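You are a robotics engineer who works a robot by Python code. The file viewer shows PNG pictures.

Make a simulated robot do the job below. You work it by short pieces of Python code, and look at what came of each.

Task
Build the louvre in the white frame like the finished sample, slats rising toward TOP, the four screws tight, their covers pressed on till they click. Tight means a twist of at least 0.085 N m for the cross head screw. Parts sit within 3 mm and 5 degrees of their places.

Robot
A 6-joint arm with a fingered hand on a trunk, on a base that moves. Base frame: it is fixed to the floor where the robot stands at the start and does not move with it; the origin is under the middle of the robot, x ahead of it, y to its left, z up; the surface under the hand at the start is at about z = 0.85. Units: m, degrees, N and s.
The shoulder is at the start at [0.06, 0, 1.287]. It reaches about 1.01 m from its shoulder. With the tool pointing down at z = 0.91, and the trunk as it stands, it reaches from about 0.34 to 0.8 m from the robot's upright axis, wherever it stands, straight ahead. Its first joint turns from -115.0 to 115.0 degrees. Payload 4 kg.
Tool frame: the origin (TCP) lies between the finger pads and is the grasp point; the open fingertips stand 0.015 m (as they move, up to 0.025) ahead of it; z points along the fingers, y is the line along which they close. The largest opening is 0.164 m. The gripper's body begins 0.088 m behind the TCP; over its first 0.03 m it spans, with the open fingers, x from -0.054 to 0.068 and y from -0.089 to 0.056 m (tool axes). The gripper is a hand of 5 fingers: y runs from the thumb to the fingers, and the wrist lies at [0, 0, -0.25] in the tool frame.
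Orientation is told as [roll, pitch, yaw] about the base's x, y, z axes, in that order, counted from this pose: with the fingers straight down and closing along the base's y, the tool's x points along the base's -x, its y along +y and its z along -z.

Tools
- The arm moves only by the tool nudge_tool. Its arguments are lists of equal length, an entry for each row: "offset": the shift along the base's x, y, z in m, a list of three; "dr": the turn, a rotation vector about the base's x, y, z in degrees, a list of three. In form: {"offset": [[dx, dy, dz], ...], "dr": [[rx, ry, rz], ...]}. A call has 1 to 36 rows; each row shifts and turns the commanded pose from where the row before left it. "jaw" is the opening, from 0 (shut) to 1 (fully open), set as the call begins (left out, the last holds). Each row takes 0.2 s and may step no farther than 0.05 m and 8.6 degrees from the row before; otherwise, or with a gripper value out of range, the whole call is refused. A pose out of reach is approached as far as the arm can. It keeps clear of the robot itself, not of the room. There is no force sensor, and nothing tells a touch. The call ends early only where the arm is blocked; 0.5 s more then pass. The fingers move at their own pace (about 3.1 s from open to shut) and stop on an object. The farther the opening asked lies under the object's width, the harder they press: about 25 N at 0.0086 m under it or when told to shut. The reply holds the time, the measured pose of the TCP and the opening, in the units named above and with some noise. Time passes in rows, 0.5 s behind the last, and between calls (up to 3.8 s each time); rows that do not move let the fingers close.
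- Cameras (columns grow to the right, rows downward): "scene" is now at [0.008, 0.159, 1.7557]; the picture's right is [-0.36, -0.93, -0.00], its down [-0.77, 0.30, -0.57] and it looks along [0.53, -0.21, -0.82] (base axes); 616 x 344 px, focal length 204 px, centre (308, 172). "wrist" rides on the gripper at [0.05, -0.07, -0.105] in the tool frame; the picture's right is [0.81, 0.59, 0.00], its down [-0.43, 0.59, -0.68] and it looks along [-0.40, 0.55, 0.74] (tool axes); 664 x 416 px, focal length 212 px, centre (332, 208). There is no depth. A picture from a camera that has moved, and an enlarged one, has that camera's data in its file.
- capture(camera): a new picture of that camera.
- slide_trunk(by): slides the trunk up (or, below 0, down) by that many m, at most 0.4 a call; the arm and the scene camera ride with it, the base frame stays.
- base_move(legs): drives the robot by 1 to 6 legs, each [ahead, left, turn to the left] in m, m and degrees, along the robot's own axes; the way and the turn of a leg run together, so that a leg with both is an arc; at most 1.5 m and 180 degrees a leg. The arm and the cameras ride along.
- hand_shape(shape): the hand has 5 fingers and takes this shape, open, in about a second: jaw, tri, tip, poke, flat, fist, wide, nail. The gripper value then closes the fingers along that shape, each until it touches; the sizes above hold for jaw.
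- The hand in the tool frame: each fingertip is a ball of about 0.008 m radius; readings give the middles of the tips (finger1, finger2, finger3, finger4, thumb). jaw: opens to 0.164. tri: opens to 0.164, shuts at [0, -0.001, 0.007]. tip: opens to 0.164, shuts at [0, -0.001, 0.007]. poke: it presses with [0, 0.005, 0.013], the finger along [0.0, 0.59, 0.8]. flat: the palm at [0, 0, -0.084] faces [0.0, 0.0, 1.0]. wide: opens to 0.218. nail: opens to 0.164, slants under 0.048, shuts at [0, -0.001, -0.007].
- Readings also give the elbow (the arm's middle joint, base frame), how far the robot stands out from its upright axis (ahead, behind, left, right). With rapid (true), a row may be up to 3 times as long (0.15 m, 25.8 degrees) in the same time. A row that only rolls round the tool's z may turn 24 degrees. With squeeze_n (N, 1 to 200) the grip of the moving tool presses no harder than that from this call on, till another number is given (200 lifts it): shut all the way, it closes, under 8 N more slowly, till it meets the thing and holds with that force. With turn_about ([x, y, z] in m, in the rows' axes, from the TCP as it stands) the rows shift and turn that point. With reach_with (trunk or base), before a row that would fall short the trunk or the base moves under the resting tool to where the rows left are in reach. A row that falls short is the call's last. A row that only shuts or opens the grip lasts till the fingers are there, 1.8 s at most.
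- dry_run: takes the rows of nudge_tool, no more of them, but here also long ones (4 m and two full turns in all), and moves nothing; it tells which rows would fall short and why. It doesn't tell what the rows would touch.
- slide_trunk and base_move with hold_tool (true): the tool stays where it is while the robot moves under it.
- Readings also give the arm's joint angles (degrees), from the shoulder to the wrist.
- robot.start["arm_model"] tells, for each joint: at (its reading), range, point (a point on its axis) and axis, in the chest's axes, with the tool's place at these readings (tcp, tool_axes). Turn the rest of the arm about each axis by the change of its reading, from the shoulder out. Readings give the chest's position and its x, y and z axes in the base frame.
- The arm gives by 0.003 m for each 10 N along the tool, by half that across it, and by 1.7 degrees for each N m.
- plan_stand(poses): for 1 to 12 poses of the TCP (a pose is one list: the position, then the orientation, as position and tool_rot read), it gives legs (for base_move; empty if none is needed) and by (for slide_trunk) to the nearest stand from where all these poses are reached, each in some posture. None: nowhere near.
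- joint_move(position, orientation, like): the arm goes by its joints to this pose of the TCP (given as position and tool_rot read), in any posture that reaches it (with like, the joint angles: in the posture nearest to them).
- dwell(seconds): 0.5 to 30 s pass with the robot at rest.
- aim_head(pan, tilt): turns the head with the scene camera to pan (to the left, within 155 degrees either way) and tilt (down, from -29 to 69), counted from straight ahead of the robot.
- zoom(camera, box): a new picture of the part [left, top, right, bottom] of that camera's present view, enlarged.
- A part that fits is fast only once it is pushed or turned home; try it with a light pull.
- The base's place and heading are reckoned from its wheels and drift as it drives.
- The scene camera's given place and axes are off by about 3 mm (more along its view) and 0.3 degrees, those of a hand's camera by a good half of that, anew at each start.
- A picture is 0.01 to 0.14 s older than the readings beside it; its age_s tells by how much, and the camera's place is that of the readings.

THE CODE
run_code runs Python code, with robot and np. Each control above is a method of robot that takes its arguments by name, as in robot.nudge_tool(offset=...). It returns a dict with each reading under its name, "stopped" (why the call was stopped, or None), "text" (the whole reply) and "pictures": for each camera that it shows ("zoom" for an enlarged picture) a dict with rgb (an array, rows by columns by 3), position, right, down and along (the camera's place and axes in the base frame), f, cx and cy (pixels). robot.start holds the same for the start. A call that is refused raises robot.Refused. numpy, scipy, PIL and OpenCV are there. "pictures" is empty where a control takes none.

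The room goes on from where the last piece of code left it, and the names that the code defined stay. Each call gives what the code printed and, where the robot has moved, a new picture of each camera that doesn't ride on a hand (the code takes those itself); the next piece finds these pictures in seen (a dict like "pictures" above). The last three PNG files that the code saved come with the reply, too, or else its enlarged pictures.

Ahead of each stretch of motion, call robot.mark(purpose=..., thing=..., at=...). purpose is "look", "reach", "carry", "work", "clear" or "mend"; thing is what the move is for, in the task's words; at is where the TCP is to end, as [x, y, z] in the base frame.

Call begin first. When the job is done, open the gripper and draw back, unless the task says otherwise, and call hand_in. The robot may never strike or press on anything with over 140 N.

Request:
begin()

```text
The code runs in /workdir/runs/start0.
clock: 0.0
position: [0.33, -0.3588, 1.1402]
tool_rot: [0.0, -0.1, -0.1]
gripper_width: 0.164
shape: jaw
fingertips: [[0.0845, -0.0282, 0.0067], [0.0532, 0.0734, 0.0074], [-0.0532, 0.0725, 0.0068], [-0.085, -0.0281, 0.007], [0.0, -0.0898, 0.0065]]
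joint angles: [53.0, 12.6, 0.0, 117.8, 0.0, 49.6, -142.9]
elbow: [0.1258, -0.0952, 1.6211]
trunk travel left (down, up): [-0.815, 0.175]
robot x, y, heading: [0.0004, 0.0007, -0.3]
stands out: [0.427, 0.308, 0.308, 0.457]
chest position: [0.0015, -0.0011, 1.2871]
chest axes: [[1.0, 0.0, -0.0006], [0.0, 1.0, 0.0003], [0.0006, -0.0003, 1.0]]
head pan, tilt: [-21.1, 55.2]
at 0 s; pictures: scene
```

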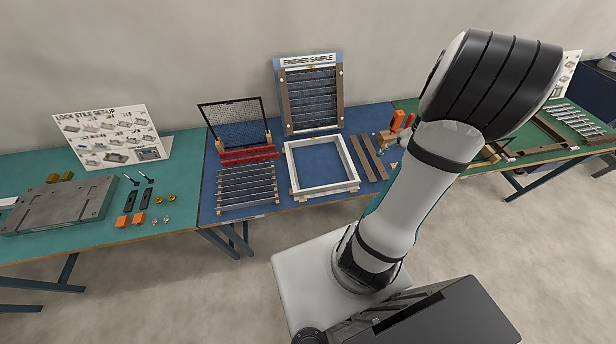

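```python
from PIL import Image
import json
print({k:v for k,v in robot.start.items() if k not in('pictures',)})
def save(p,name,scale=1):
    im=Image.fromarray(p['rgb'])
    if scale!=1: im=im.resize((im.width*scale,im.height*scale),Image.LANCZOS)
    im.save(name)
Z={}
for n,b in dict(a=[190,90,300,220],b=[260,45,370,140],c=[270,120,380,210]).items():
    r=robot.zoom(camera='scene',box=b); Z[n]=r['pictures']['zoom']; save(Z[n],n+'.png'); print(Z[n]['rgb'].shape,{k:v for k,v in Z[n].items() if k!='rgb'})
```

```text
{'stopped': None, 'text': 'clock: 0.0\nposition: [0.33, -0.3588, 1.1402]\ntool_rot: [0.0, -0.1, -0.1]\ngripper_width: 0.164\nshape: jaw\nfingertips: [[0.0845, -0.0282, 0.0067], [0.0532, 0.0734, 0.0074], [-0.0532, 0.0725, 0.0068], [-0.085, -0.0281, 0.007], [0.0, -0.0898, 0.0065]]\njoint angles: [53.0, 12.6, 0.0, 117.8, 0.0, 49.6, -142.9]\nelbow: [0.1258, -0.0952, 1.6211]\ntrunk travel left (down, up): [-0.815, 0.175]\nrobot x, y, heading: [0.0004, 0.0007, -0.3]\nstands out: [0.427, 0.308, 0.308, 0.457]\nchest position: [0.0015, -0.0011, 1.2871]\nchest axes: [[1.0, 0.0, -0.0006], [0.0, 1.0, 0.0003], [0.0006, -0.0003, 1.0]]\nhead pan, tilt: [-21.1, 55.2]', 'clock': 0.0, 'position': [0.33, -0.3588, 1.1402], 'tool_rot': [0.0, -0.1, -0.1], 'gripper_width': 0.164, 'shape': 'jaw', 'fingertips': [[0.0845, -0.0282, 0.0067], [0.0532, 0.0734, 0.0074], [-0.0532, 0.0725, 0.0068], [-0.085, -0.0281, 0.007], [0.0, -0.0898, 0.0065]], 'joint angles': [53.0, 12.6, 0.0, 117.8, 0.0, 49.6, -142.9], 'elbow': [0.1258, -0.0952, 1.6211], 'trunk travel left (down, up)': [-0.815, 0.175], 'robot x, y, heading': [0.0004, 0.0007, -0.3], 'stands out': [0.427, 0.308, 0.308, 0.457], 'chest position': [0.0015, -0.0011, 1.2871], 'chest axes': [[1.0, 0.0, -0.0006], [0.0, 1.0, 0.0003], [0.0006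, -0.0003, 1.0]], 'head pan, tilt': [-21.1, 55.2], 'arm_model': {'at': [52.96, 12.61, 0.0, 117.76, -0.02, 49.63, -142.94], 'range': [[-112.0, 112.0], [-18.0, 155.0], [0.0, 0.0], [2.0, 147.0], [-164.0, 164.0], [-81.0, 81.0], [-172.0, 172.0]], 'point': [[0.0593, 0.0004, -0.0996], [0.0593, 0.0004, 0.0004], [0.0731, -0.018, 0.1037], [0.1284, -0.0913, 0.3362], [0.203, -0.1901, 0.2821], [0.3293, -0.3573, 0.1042], [0.3293, -0.3574, 0.0342]], 'axis': [[0.0006, -0.0003, -1.0], [0.7982, 0.6024, 0.0002], [0.0, 0.0, 0.0], [0.7982, 0.6024, 0.0002], [0.4593, -0.6084, -0.6472], [0.798, 0.6026, 0.0], [0.0003, -0.0005, -1.0]], 'slides': [False, False, False, False, False, False, False], 'tcp': [0.3294, -0.3575, -0.1458], 'tool_axes': [[-1.0, 0.0001, -0.0003], [0.0001, 1.0, -0.0005], [0.0003, -0.0005, -1.0]]}}
(344, 616, 3) {'position': array([0.008 , 0.159 , 1.7557]), 'right': array([-3.608e-01, -9.326e-01, -1.000e-04]), 'down': array([-0.7664,  0.2966, -0.5698]), 'along': array([ 0.5315, -0.2055, -0.8217]), 'f': 538.8, 'cx': 474.7, 'cy': 217.0, 'age_s': 0.044}
(344, 616, 3) {'position': array([0.008 , 0.159 , 1.7557]), 'right': array([-3.608e-01, -9.326e-01, -1.000e-04]), 'down': array([-0.7664,  0.2966, -0.5698]), 'along': array([ 0.5315, -0.2055, -0.8217]), 'f': 737.3, 'cx': 282.7, 'cy': 459.9, 'age_s': 0.044}
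(344, 616, 3) {'position': array([0.008 , 0.159 , 1.7557]), 'right': array([-3.608e-01, -9.326e-01, -1.000e-04]), 'down': array([-0.7664,  0.2966, -0.5698]), 'along': array([ 0.5315, -0.2055, -0.8217]), 'f': 778.3, 'cx': 243.0, 'cy': 198.8, 'age_s': 0.044}
at 0 s; pictures: a.png, b.png, c.png
```

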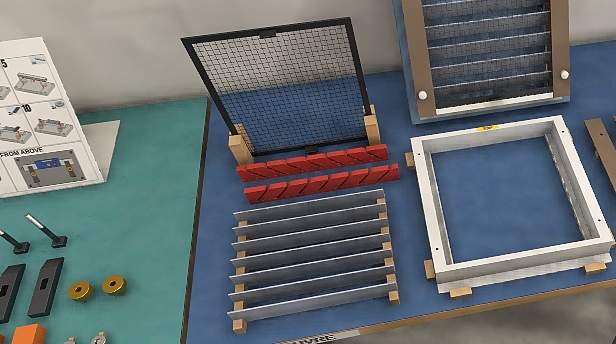

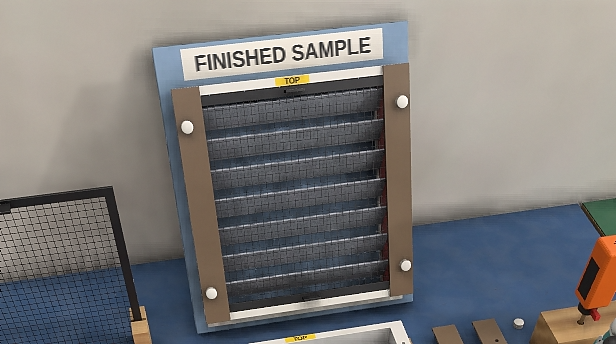

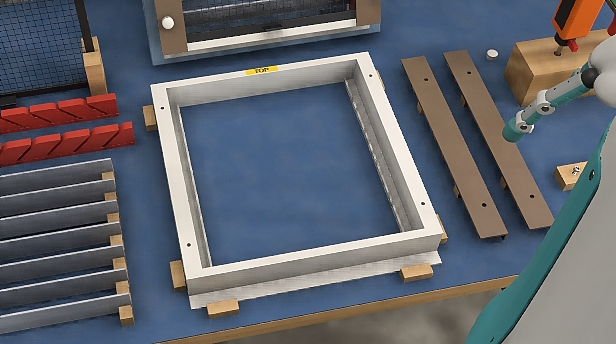

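```python
def zm(n,b,cam='scene',scale=2):
    r=robot.zoom(camera=cam,box=b); Z[n]=r['pictures']['zoom']; save(Z[n],n+'.png',scale); return Z[n]
zm('a',[205,135,295,175]);zm('b',[205,160,295,215]);zm('c',[345,100,435,180]);
```

```text
at 0 s; pictures: a.png, b.png, c.png
```

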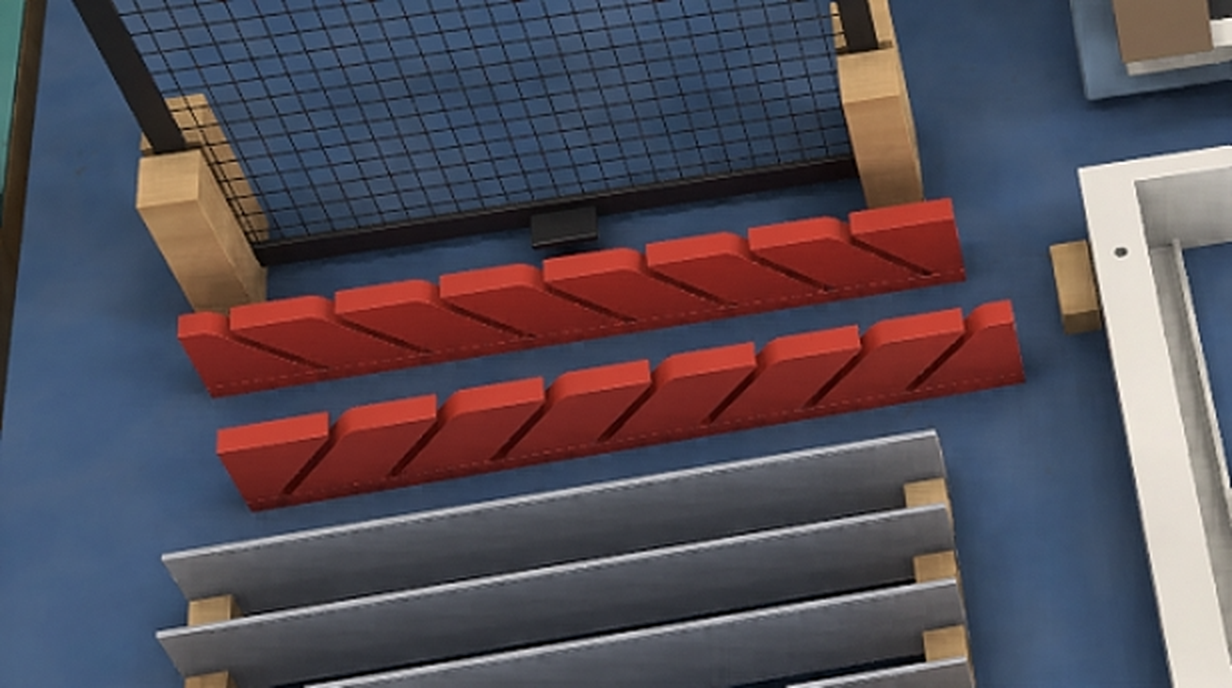

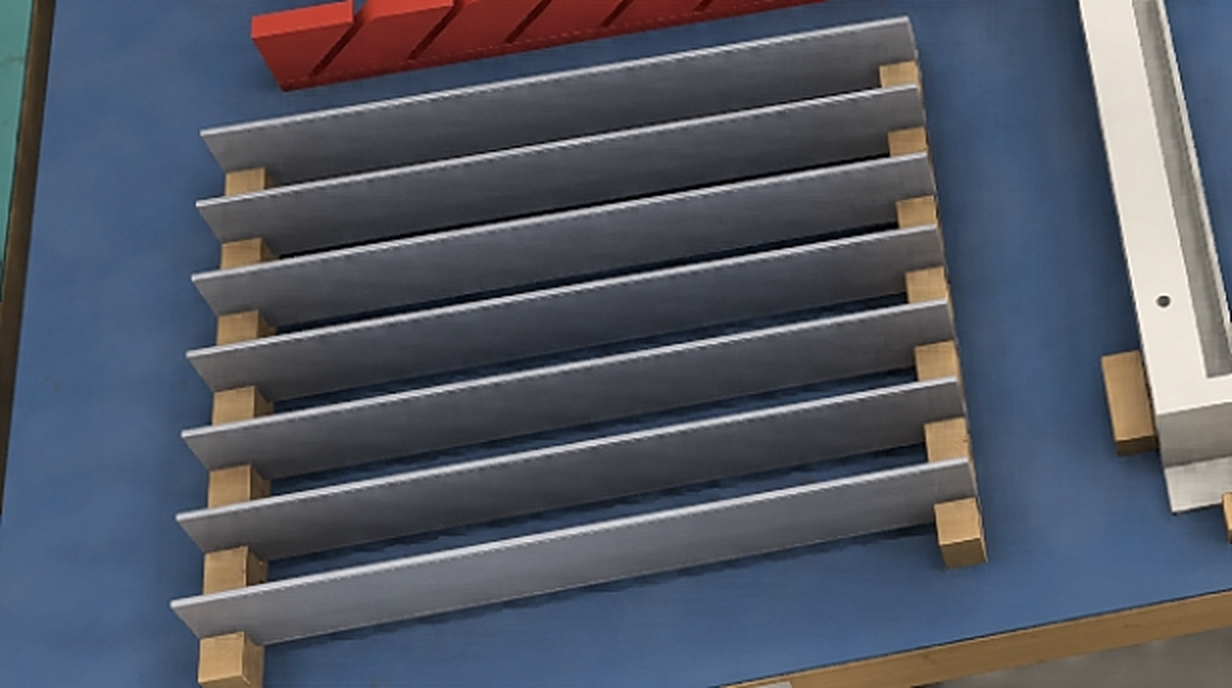

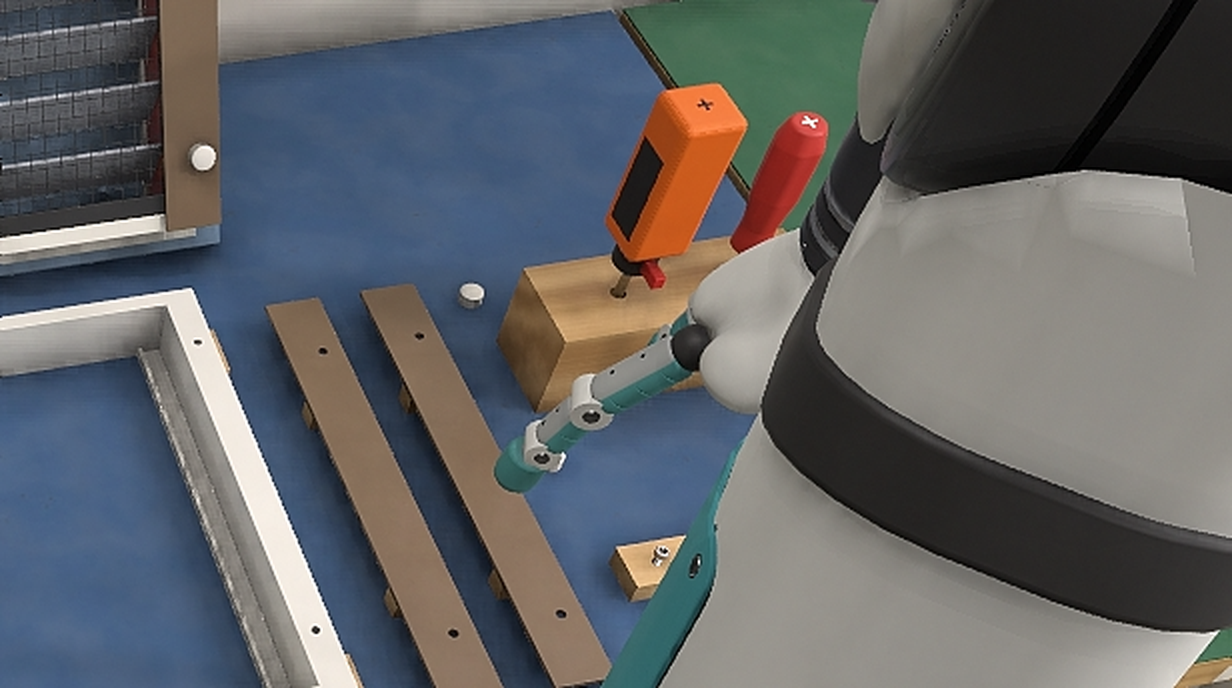

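```python
zm('d',[275,60,355,105]);zm('e',[275,95,355,145]);zm('f',[275,135,365,205]);
```

```text
at 0 s; pictures: d.png, e.png, f.png
```

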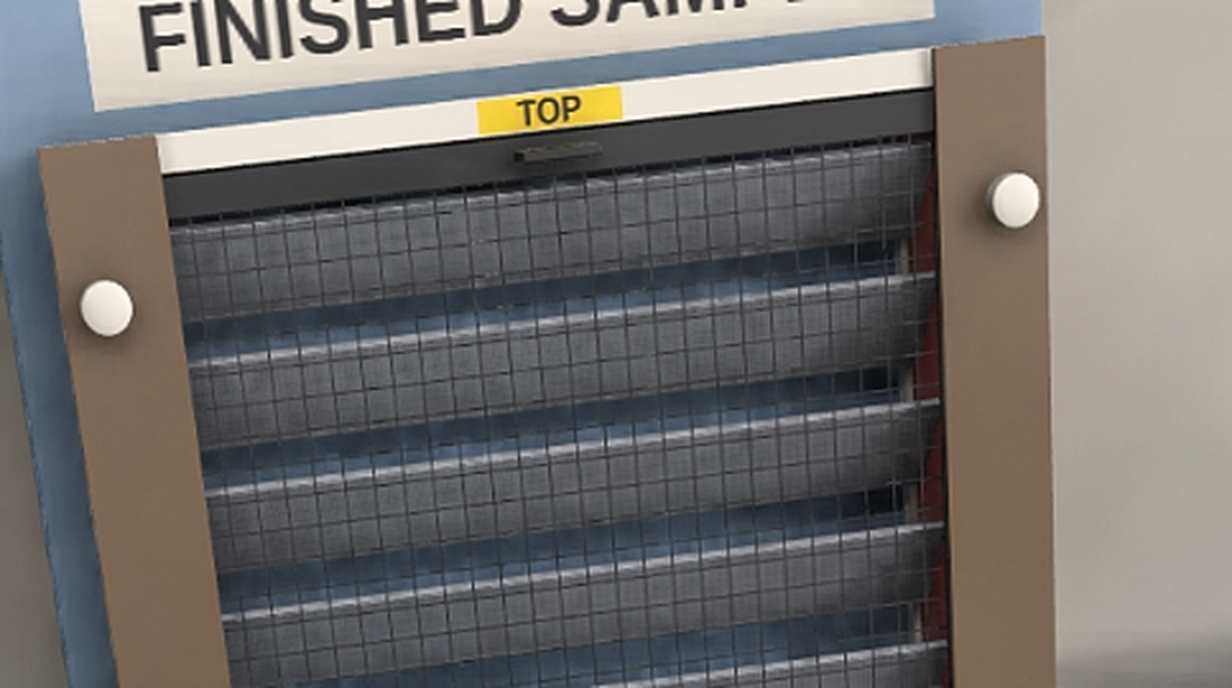

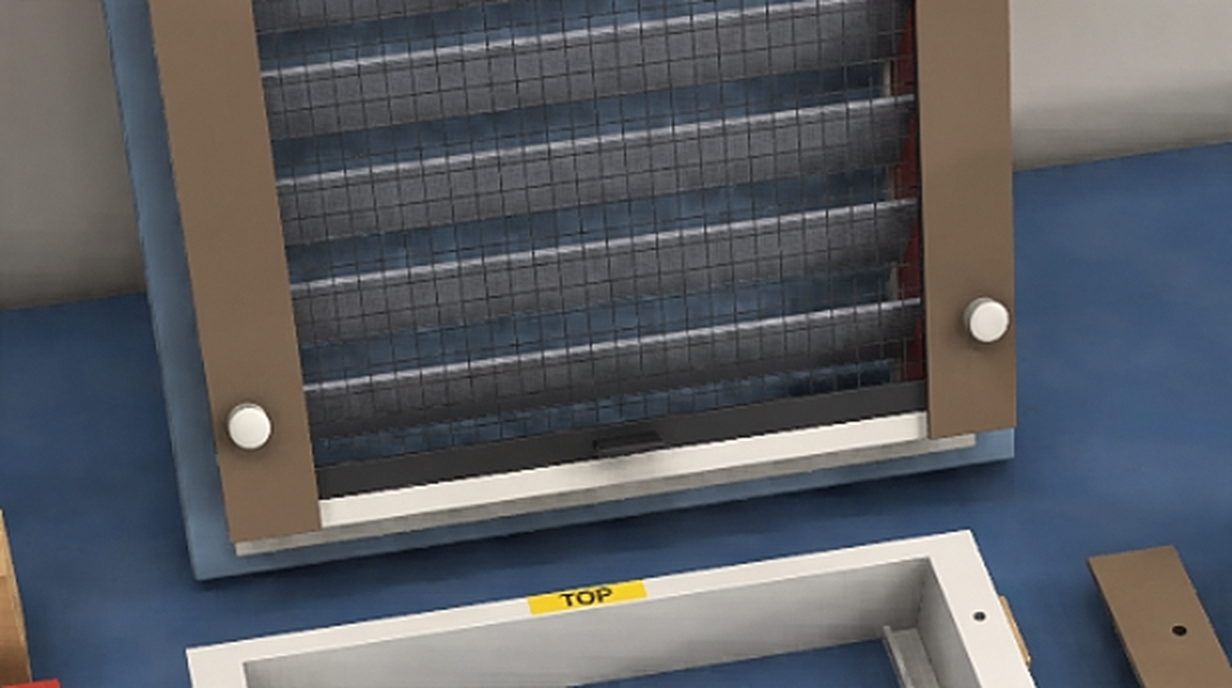

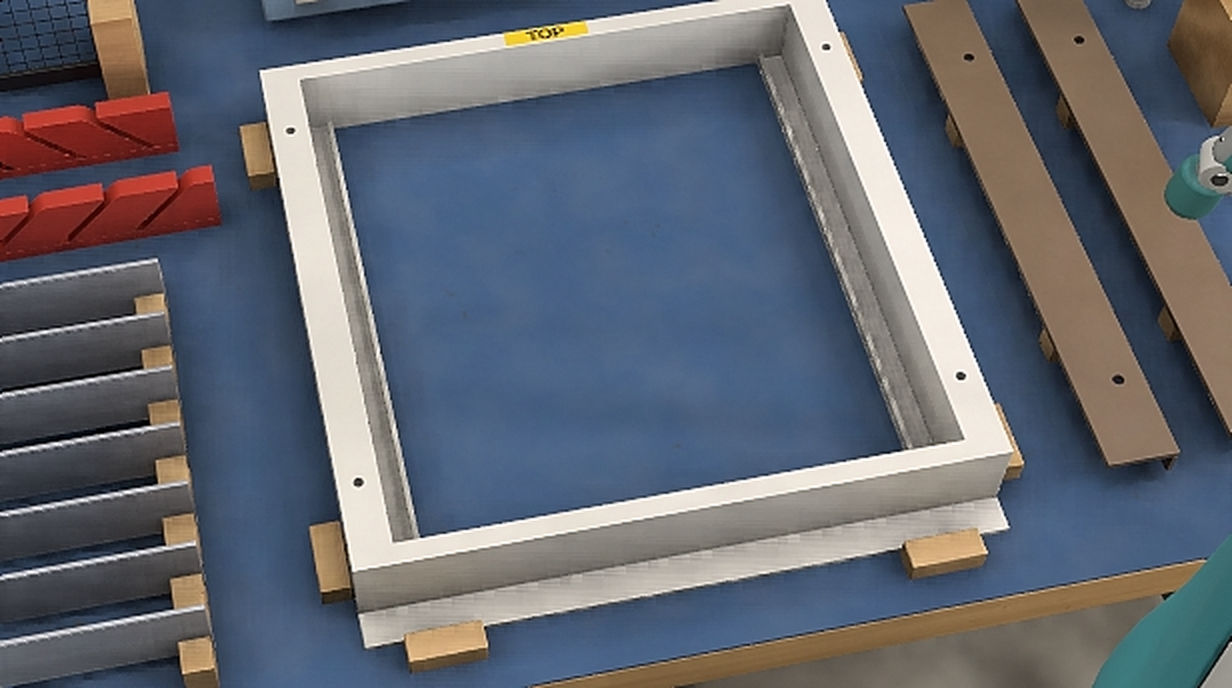

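```python
r=robot.capture(camera='wrist'); W0=r['pictures']['wrist']; save(W0,'w.png',2); print({k:v for k,v in W0.items() if k!='rgb'})
r=robot.capture(camera='scene'); S0=r['pictures']['scene']; save(S0,'s.png',2); print({k:v for k,v in S0.items() if k!='rgb'})
zm('a',[190,180,300,240]);
```

```text
{'position': array([ 0.2808, -0.4275,  1.2447]), 'right': array([-8.085e-01,  5.884e-01,  4.000e-04]), 'down': array([0.4335, 0.595 , 0.6768]), 'along': array([ 0.398 ,  0.5474, -0.7361]), 'f': 211.8, 'cx': 332.0, 'cy': 208.0, 'age_s': 0.034}
{'position': array([0.008 , 0.159 , 1.7557]), 'right': array([-3.608e-01, -9.326e-01, -1.000e-04]), 'down': array([-0.7664,  0.2966, -0.5698]), 'along': array([ 0.5315, -0.2055, -0.8217]), 'f': 203.6, 'cx': 308.0, 'cy': 172.0, 'age_s': 0.044}
at 0 s; pictures: w.png, s.png, a.png
```

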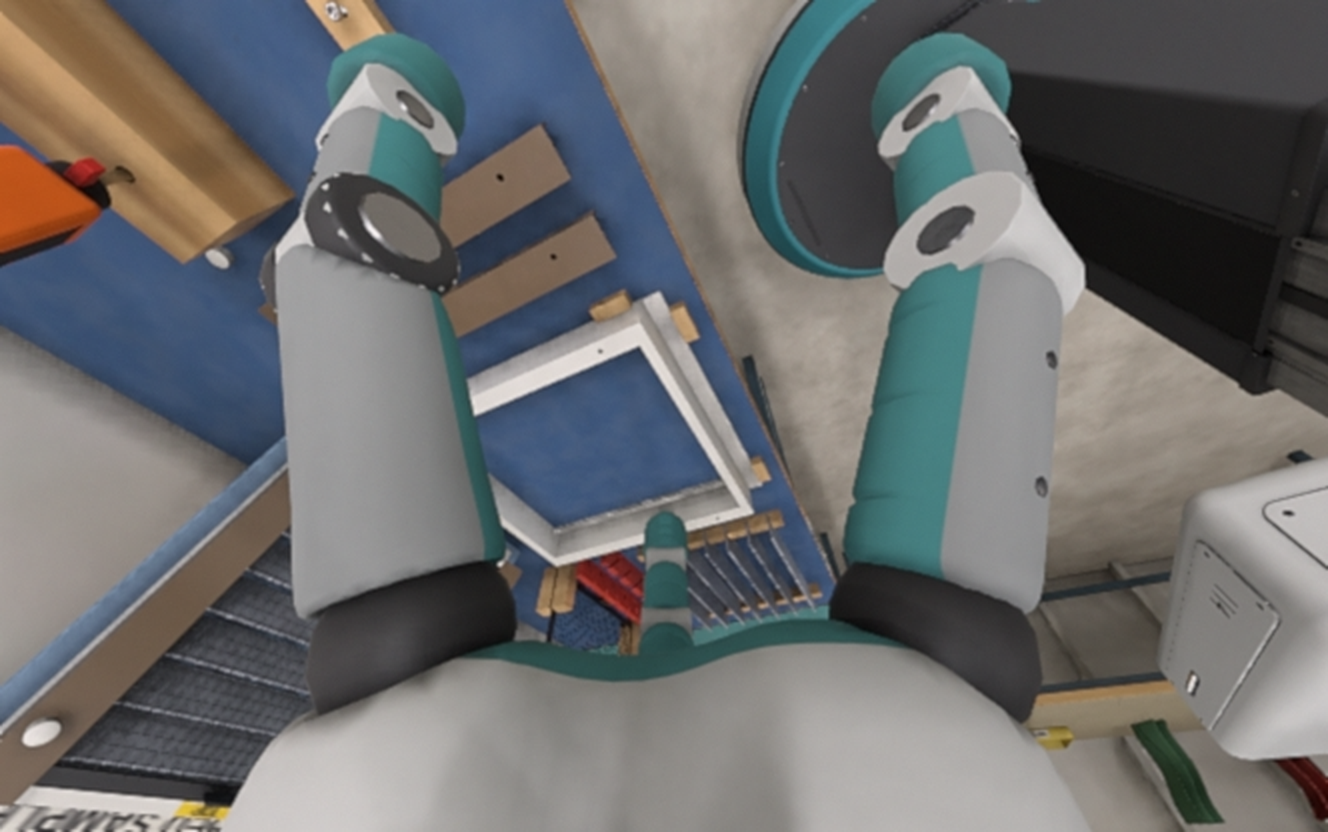

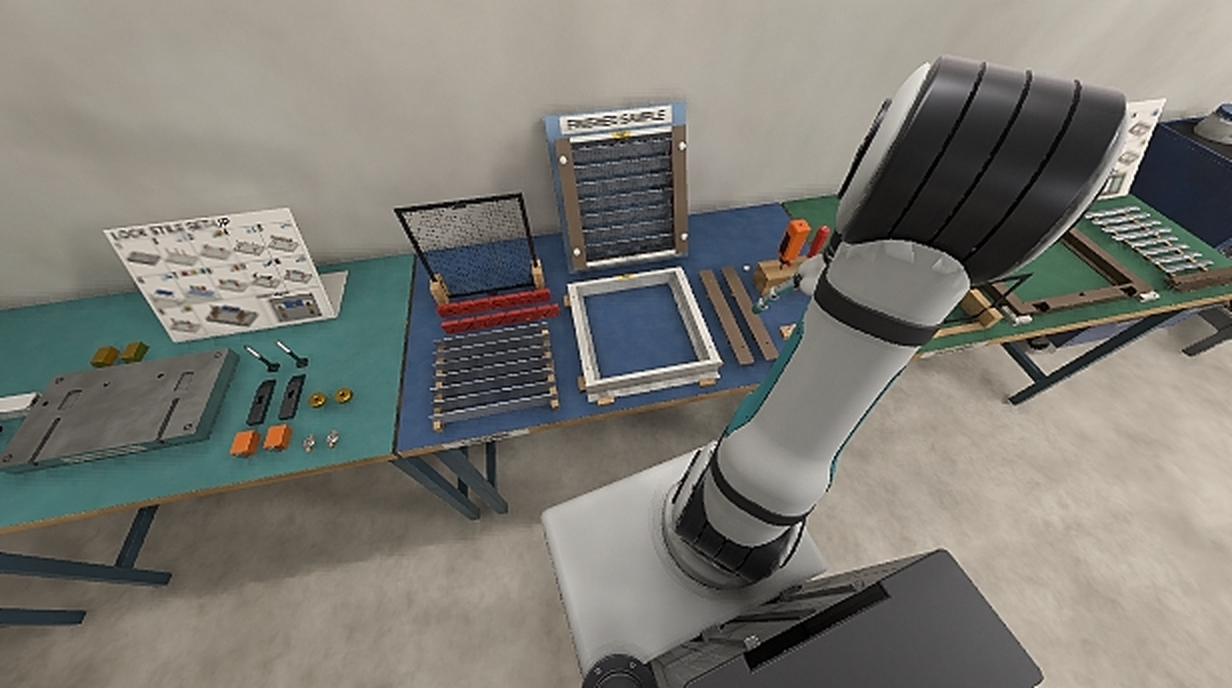

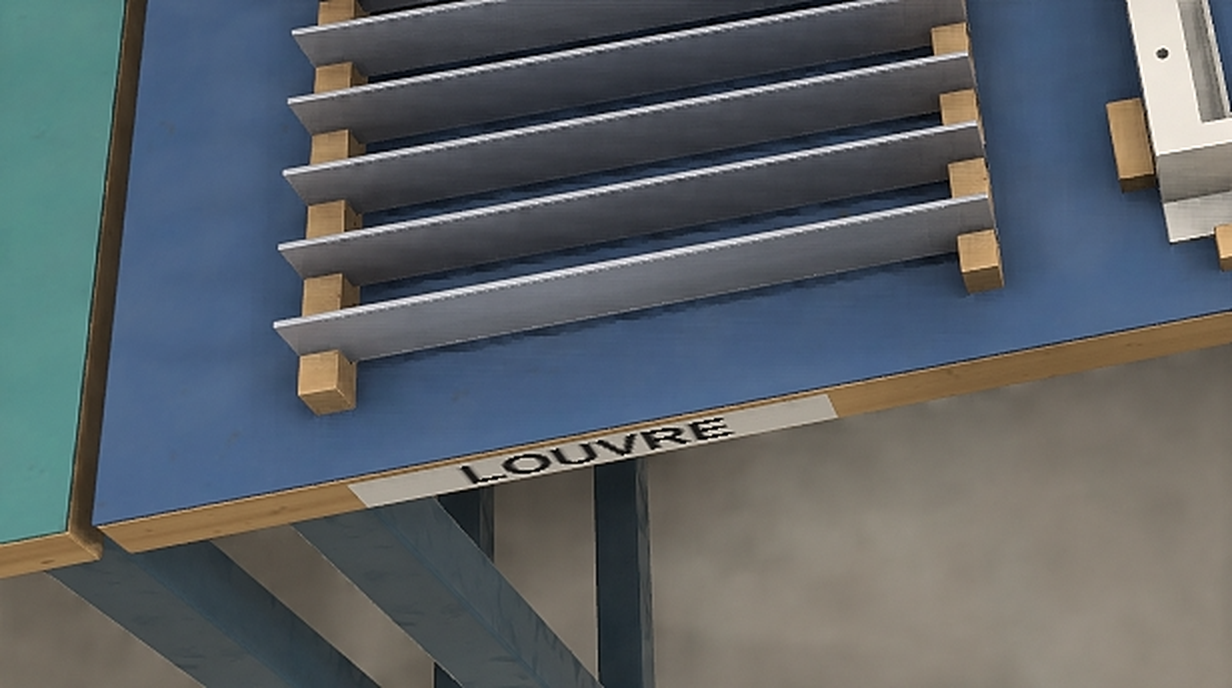

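```python
def ray(p,u,v,s=1):
    # u,v in picture scaled by s
    u=(u+0.5)/s-0.5+0.5 if False else u/s; v=v/s
    d=np.array(p['along'])+np.array(p['right'])*(u-p['cx'])/p['f']+np.array(p['down'])*(v-p['cy'])/p['f']
    return np.array(p['position']),d/np.linalg.norm(d)
def onz(p,u,v,z,s=1):
    o,d=ray(p,u,v,s); return o+d*(z-o[2])/d[2]
def proj(p,X,s=1):
    X=np.asarray(X,float); d=X-np.array(p['position']); a=d@p['along']
    return np.stack([(d@p['right'])/a*p['f']+p['cx'],(d@p['down'])/a*p['f']+p['cy']],-1)*s
def tri(obs):
    A=np.zeros((3,3));b=np.zeros(3)
    for o,d in obs:
        M=np.eye(3)-np.outer(d,d);A+=M;b+=M@o
    X=np.linalg.solve(A,b)
    return X,[np.linalg.norm(np.cross(X-o,d)) for o,d in obs]
np.set_printoptions(precision=4,suppress=True,linewidth=150)
f=Z['f']
print('table edge',onz(f,530,687,.85,2),onz(f,1200,558,.85,2),onz(Z['a'],97,524,.85,2))
for n,(u,v),(uw,vw) in [('hNR',(961,376),(600,351)),('hNL',(358,483),(717,518)),('cNR',(1012,453),(638,308)),('cNL',(352,571),(751,510)),('strip hole',(1118,380),(554,257))]:
    print(n,tri([ray(f,u,v,2),ray(W0,uw,vw,2)]))
for z in (.89,.90):
  print(z)
  for n,(u,v) in dict(hNR=(961,376),hNL=(358,483),hFL=(291,131),hFR=(826,47),cNR=(1012,453),cNL=(352,571),cFL=(260,71),iFL=(300,80),iNL=(393,543),iNR=(963,441),iFR=(789,4)).items():
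    print(n,onz(f,u,v,z,2))
```

```text
table edge [ 0.4063 -0.012   0.85  ] [ 0.3493 -0.3612  0.85  ] [0.4937 0.5072 0.85  ]
hNR (array([ 0.4678, -0.2763,  0.899 ]), [np.float64(0.00030259072678752544), np.float64(0.0003025907267874581)])
hNL (array([0.5227, 0.0358, 0.8967]), [np.float64(0.0014510208994744267), np.float64(0.0014510208994743875)])
cNR (array([ 0.4188, -0.2842,  0.8854]), [np.float64(0.0044246574768242695), np.float64(0.004424657476824365)])
cNL (array([0.4779, 0.0543, 0.8918]), [np.float64(0.0005339554806387573), np.float64(0.0005339554806387105)])
strip hole (array([ 0.4468, -0.3639,  0.8772]), [np.float64(0.0006693442341654317), np.float64(0.0006693442341654749)])
0.89
hNR [ 0.473 -0.281  0.89 ]
hNL [0.525 0.035 0.89 ]
hFL [ 0.7619 -0.0055  0.89  ]
hFR [ 0.7104 -0.3206  0.89  ]
cNR [ 0.4215 -0.2822  0.89  ]
cNL [0.4782 0.0541 0.89  ]
cFL [ 0.8128 -0.0027  0.89  ]
iFL [ 0.7976 -0.0224  0.89  ]
iNL [0.4858 0.0301 0.89  ]
iNR [ 0.4369 -0.2624  0.89  ]
iFR [ 0.7502 -0.3156  0.89  ]
0.9
hNR [ 0.4676 -0.2759  0.9   ]
hNL [0.519  0.0364 0.9   ]
hFL [ 0.7532 -0.0036  0.9   ]
hFR [ 0.7023 -0.315   0.9   ]
cNR [ 0.4167 -0.2771  0.9   ]
cNL [0.4728 0.0553 0.9   ]
cFL [ 0.8035 -0.0009  0.9   ]
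iFL [ 0.7885 -0.0203  0.9   ]
iNL [0.4803 0.0316 0.9   ]
iNR [ 0.4319 -0.2575  0.9   ]
iFR [ 0.7417 -0.3102  0.9   ]
at 0 s; pictures: none, as the robot has not moved
```

```python
import cv2
def crop(p,box,name,s=4,grid=True):
    # box in picture px; saves an enlarged crop with tick labels in picture px
    x0,y0,x1,y1=box
    im=cv2.resize(p['rgb'][y0:y1,x0:x1],None,fx=s,fy=s,interpolation=cv2.INTER_CUBIC)
    if grid:
        st=10 if s>=4 else 20
        for x in range((x0//st+1)*st,x1,st):
            cv2.line(im,((x-x0)*s,0),((x-x0)*s,8),(255,255,0),1); cv2.putText(im,str(x),((x-x0)*s-12,20),0,0.35,(255,255,0),1)
        for y in range((y0//st+1)*st,y1,st):
            cv2.line(im,(0,(y-y0)*s),(8,(y-y0)*s),(255,255,0),1); cv2.putText(im,str(y),(10,(y-y0)*s+4),0,0.35,(255,255,0),1)
    Image.fromarray(im).save(name)
zm('comb',[205,135,295,175]); p=Z['comb']; print(p['f'])
crop(p,(80,140,300,265),'a.png',6); crop(p,(320,90,530,210),'b.png',6)
zm('mesh',[190,90,280,155]);
```

```text
1393.7
at 0 s; pictures: a.png, b.png, mesh.png
```

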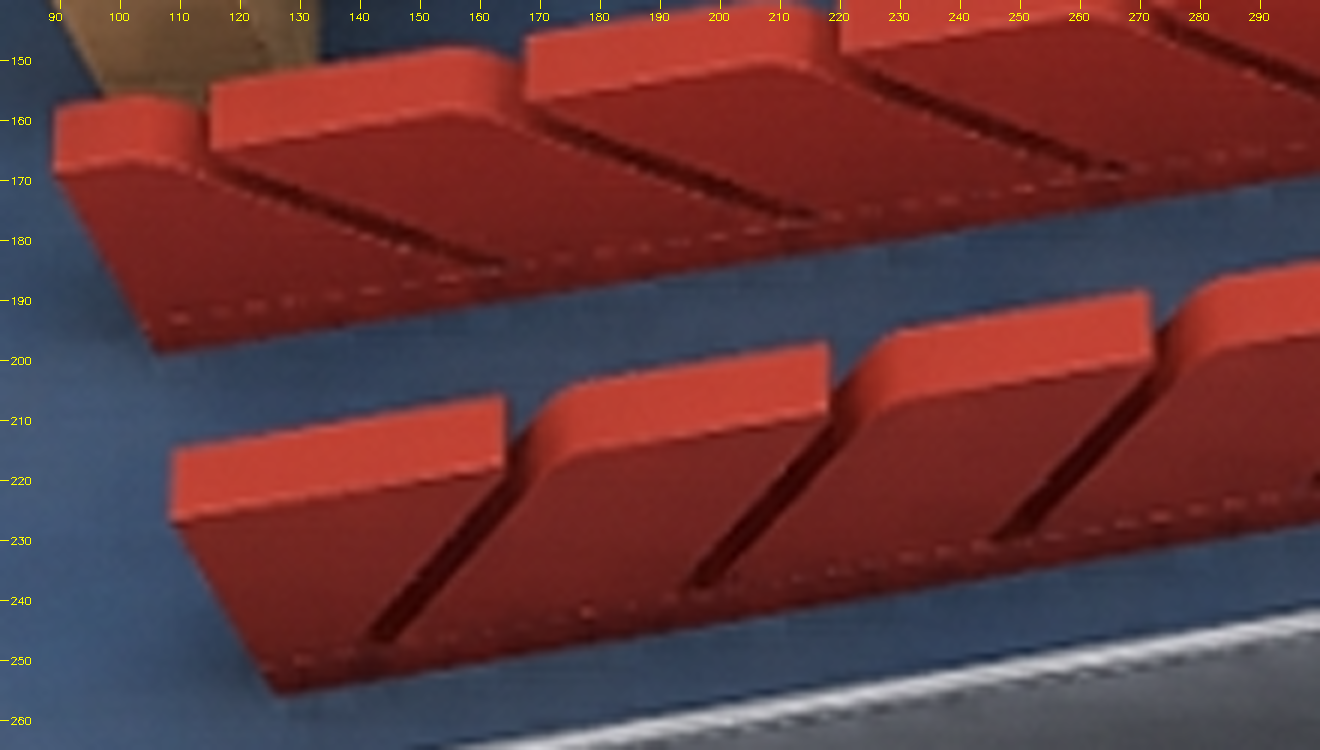

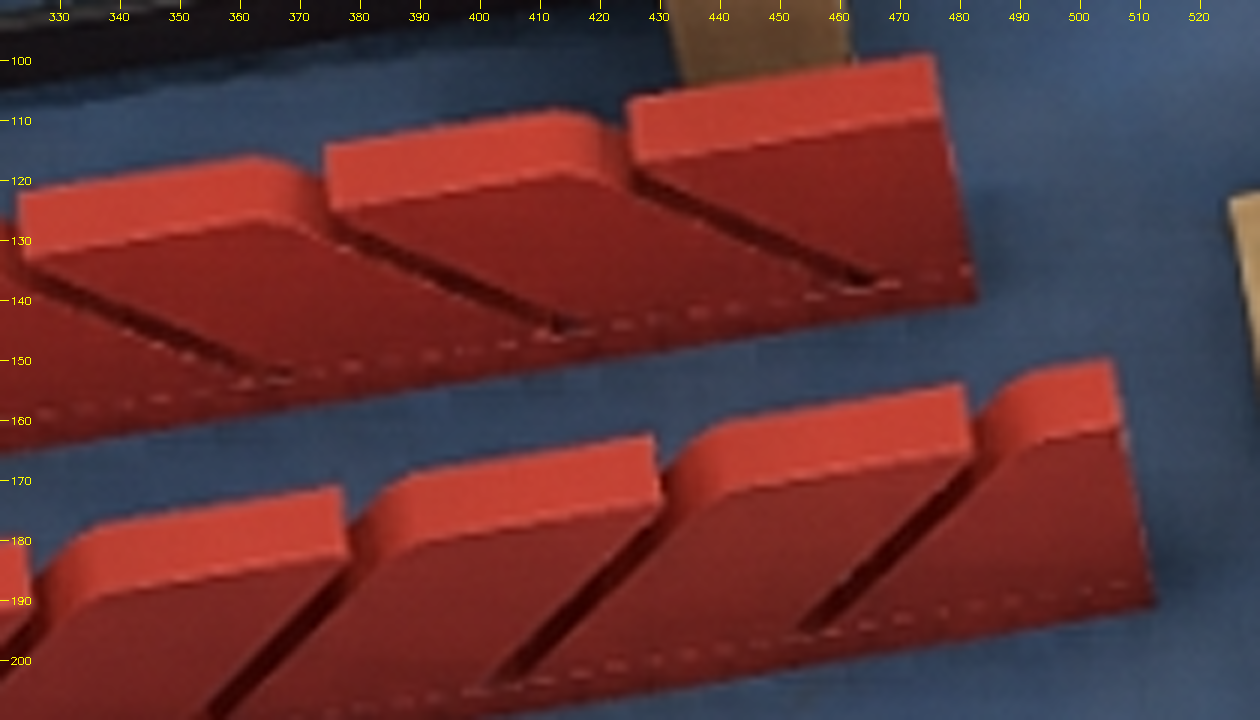

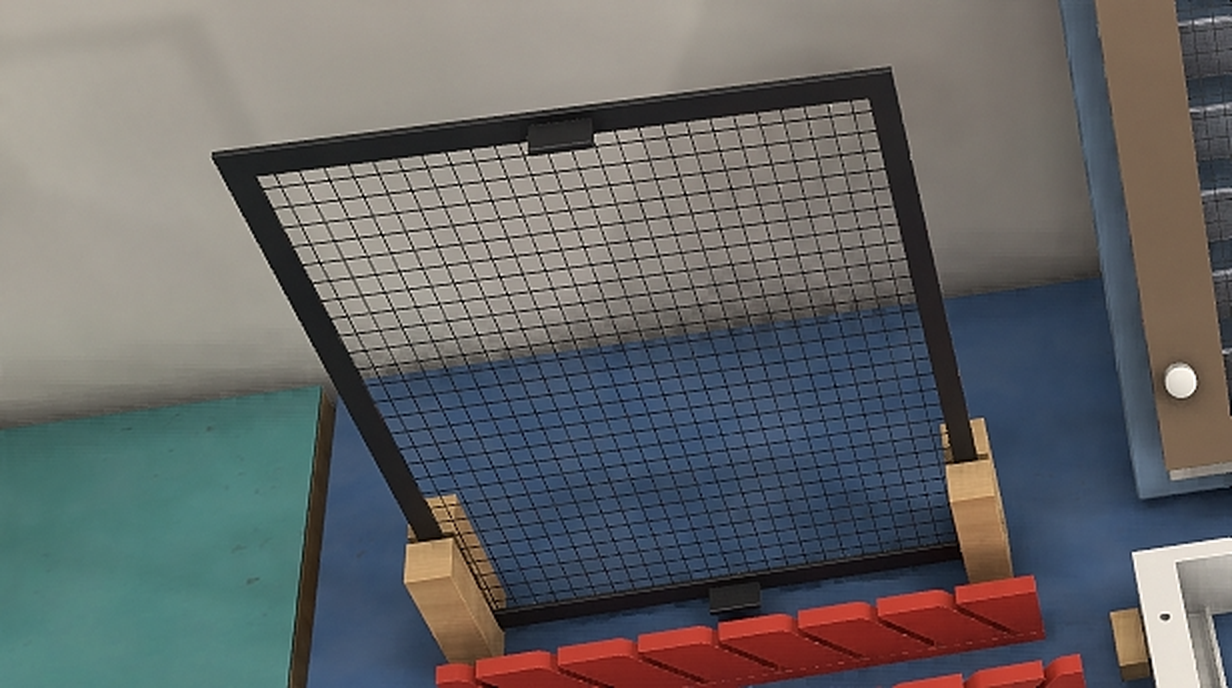

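```python
TH=np.radians(-9.45)
def Rz(a): return np.array([[np.cos(a),-np.sin(a),0],[np.sin(a),np.cos(a),0],[0,0,1]])
def Ry(a): return np.array([[np.cos(a),0,np.sin(a)],[0,1,0],[-np.sin(a),0,np.cos(a)]])
def Rx(a): return np.array([[1,0,0],[0,np.cos(a),-np.sin(a)],[0,np.sin(a),np.cos(a)]])
RT=Rz(TH)
T=lambda X: np.asarray(X)@RT   # base->table
B=lambda X: np.asarray(X)@RT.T
def onpl(p,u,v,P0,n,s=1):
    o,d=ray(p,u,v,s); return o+d*((np.array(P0)-o)@n)/(d@n)
p=Z['comb']
for nm,bl,br,pts in [('near',(126,256),(513,191),dict(tl=(108.5,227),tr=(507,161),lip1=(164,218),lip2=(218,209),lip7=(482,165),bot1=(143,246.5),bot7=(455,194.5),up1=(141,245.5),lo1=(145,247),lo1b=(167,221))),
   ('far',(106,199),(483,140),dict(tl=(89,169),tr=(477,109),lip7=(115,165),lip1=(426,117),bot1=(463,137)))]:
    a=onz(p,*bl,.85);b=onz(p,*br,.85); print(nm,T(a),T(b),np.linalg.norm(a-b))
    e=(b-a)/np.linalg.norm(b-a); n=np.cross(e,[0,0,1])
    for k,q in pts.items():
        X=onpl(p,*q,a,n); print('  ',k,T(X),(X-a)@e)
print('thick',T(onz(p,108.5,215,.888)),T(onz(p,108.5,227,.888)))
for n,(u,v) in dict(hNR=(961,376),hNL=(358,483),hFL=(291,131),hFR=(826,47),cNR=(1012,453),cNL=(352,571),cFL=(260,71),iFL=(300,80),iNL=(393,543),iNR=(963,441),iFR=(789,4)).items():
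    print(n,T(onz(f,u,v,.898,2)))
print('edge',T(onz(f,530,687,.85,2)),T(onz(f,1200,558,.85,2)))
p=Z['b']
for q in [(200,132),(908,18),(171,603),(968,460)]: print('slat',T(onz(p,*q,.895,2)))
for q in [(265,644),(935,524)]: print('slat bottom',T(onz(p,*q,.85,2)))
p=Z['mesh']
a=onz(p,503,627,.85,2);b=onz(p,960,560,.85,2);print('mesh',T(a),T(b))
e=(b-a)/np.linalg.norm(b-a); n=np.cross(e,[0,0,1])
for q in [(213,157),(891,71),(258,177),(872,98),(528,125),(592,119),(412,541)]: print(T(onpl(p,*q,a,n,2)))
```

```text
near [0.7223 0.4802 0.85  ] [0.7257 0.1672 0.85  ] 0.31305321485060905
   tl [0.7223 0.4807 0.8886] -0.00047229546422101305
   tr [0.7257 0.1676 0.8888] 0.31259658603016416
   lip1 [0.7228 0.4384 0.8884] 0.041790398984813806
   lip2 [0.7232 0.3968 0.8885] 0.08338928274917105
   lip7 [0.7255 0.1879 0.8889] 0.2923392476509002
   bot1 [0.7225 0.4642 0.8582] 0.015978292596570094
   bot7 [0.7252 0.2143 0.8579] 0.2659615698520965
   up1 [0.7225 0.4653 0.8599] 0.014950483928515505
   lo1 [0.7225 0.463  0.8572] 0.01720748965014137
   lo1b [0.7228 0.4374 0.8842] 0.0428052513006508
far [0.7856 0.4981 0.85  ] [0.7863 0.1853 0.85  ] 0.3128684578752844
   tl [0.7856 0.4981 0.8888] 1.9489805245729938e-05
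   tr [0.7863 0.1851 0.8891] 0.3130140142546849
   lip7 [0.7857 0.4778 0.8888] 0.020371625033252364
   lip1 [0.7862 0.2274 0.889 ] 0.27070139962765705
   bot1 [0.7863 0.2013 0.8577] 0.29687038393278314
thick [0.735  0.4813 0.888 ] [0.7228 0.4809 0.888 ]
hNR [ 0.5078 -0.1962  0.898 ]
hNL [0.5072 0.1211 0.898 ]
hFL [0.7453 0.1201 0.898 ]
hFR [ 0.7463 -0.1963  0.898 ]
cNR [ 0.4576 -0.2058  0.898 ]
cNL [0.4584 0.1321 0.898 ]
cFL [0.7947 0.131  0.898 ]
iFL [0.783  0.1093 0.898 ]
iNL [0.4697 0.1099 0.898 ]
iNR [ 0.4695 -0.1839  0.898 ]
iFR [ 0.7844 -0.185   0.898 ]
edge [0.4028 0.0549 0.85  ] [ 0.4039 -0.299   0.85  ]
slat [0.671  0.4974 0.895 ]
slat [0.671  0.2044 0.895 ]
slat [0.4557 0.4978 0.895 ]
slat [0.455 0.205 0.895]
slat bottom [0.4557 0.4795 0.85  ]
slat bottom [0.4543 0.2235 0.85  ]
mesh [0.8557 0.4787 0.85  ] [0.8546 0.226  0.85  ]
[0.8558 0.4984 1.1628]
[0.8545 0.2055 1.1649]
[0.8557 0.4848 1.1503]
[0.8545 0.2164 1.1524]
[0.8552 0.366  1.1598]
[0.8551 0.3386 1.1589]
[0.8558 0.5011 0.9234]
at 0 s; pictures: none, as the robot has not moved
```

```python
from scipy.spatial.transform import Rotation as Ro
from scipy.optimize import least_squares
AM=robot.start['arm_model']
JI=[0,1,3,4,5,6]
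JP=np.array(AM['point']);JA=np.array(AM['axis']);J0=np.array(AM['at']);JR=np.array(AM['range'])
print('upper',np.linalg.norm(JP[3]-JP[1]),'fore',np.linalg.norm(JP[5]-JP[3]))
for z in (.2,.25,.3,.35):
    print(z,[ (onz(W0,u,v,z,2)[:2].round(3),round(np.linalg.norm(onz(W0,u,v,z,2)[:2]),3)) for u,v in [(745,150),(800,262),(860,277),(805,0),(915,140)]])
r=robot.zoom(camera='wrist',box=[340,0,664,230]); save(r['pictures']['zoom'],'a.png',2)
r=robot.zoom(camera='wrist',box=[440,180,664,416]); save(r['pictures']['zoom'],'b.png',2)
zm('c',[180,200,440,344]);
```

```text
upper 0.35488778508142543 fore 0.40612905584309034
0.2 [(array([ 0.255, -0.17 ]), np.float64(0.306)), (array([0.26 , 0.126]), np.float64(0.289)), (array([0.152, 0.253]), np.float64(0.295)), (array([ 0.059, -0.309]), np.float64(0.315)), (array([-0.042,  0.024]), np.float64(0.048))]
0.25 [(array([ 0.256, -0.182]), np.float64(0.314)), (array([0.261, 0.099]), np.float64(0.28)), (array([0.158, 0.221]), np.float64(0.271)), (array([ 0.07 , -0.315]), np.float64(0.322)), (array([-0.026,  0.002]), np.float64(0.027))]
0.3 [(array([ 0.257, -0.195]), np.float64(0.323)), (array([0.262, 0.073]), np.float64(0.272)), (array([0.164, 0.188]), np.float64(0.25)), (array([ 0.081, -0.32 ]), np.float64(0.33)), (array([-0.011, -0.019]), np.float64(0.022))]
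0.35 [(array([ 0.259, -0.207]), np.float64(0.331)), (array([0.263, 0.046]), np.float64(0.267)), (array([0.17 , 0.156]), np.float64(0.231)), (array([ 0.091, -0.326]), np.float64(0.338)), (array([ 0.004, -0.041]), np.float64(0.041))]
at 0 s; pictures: a.png, b.png, c.png
```

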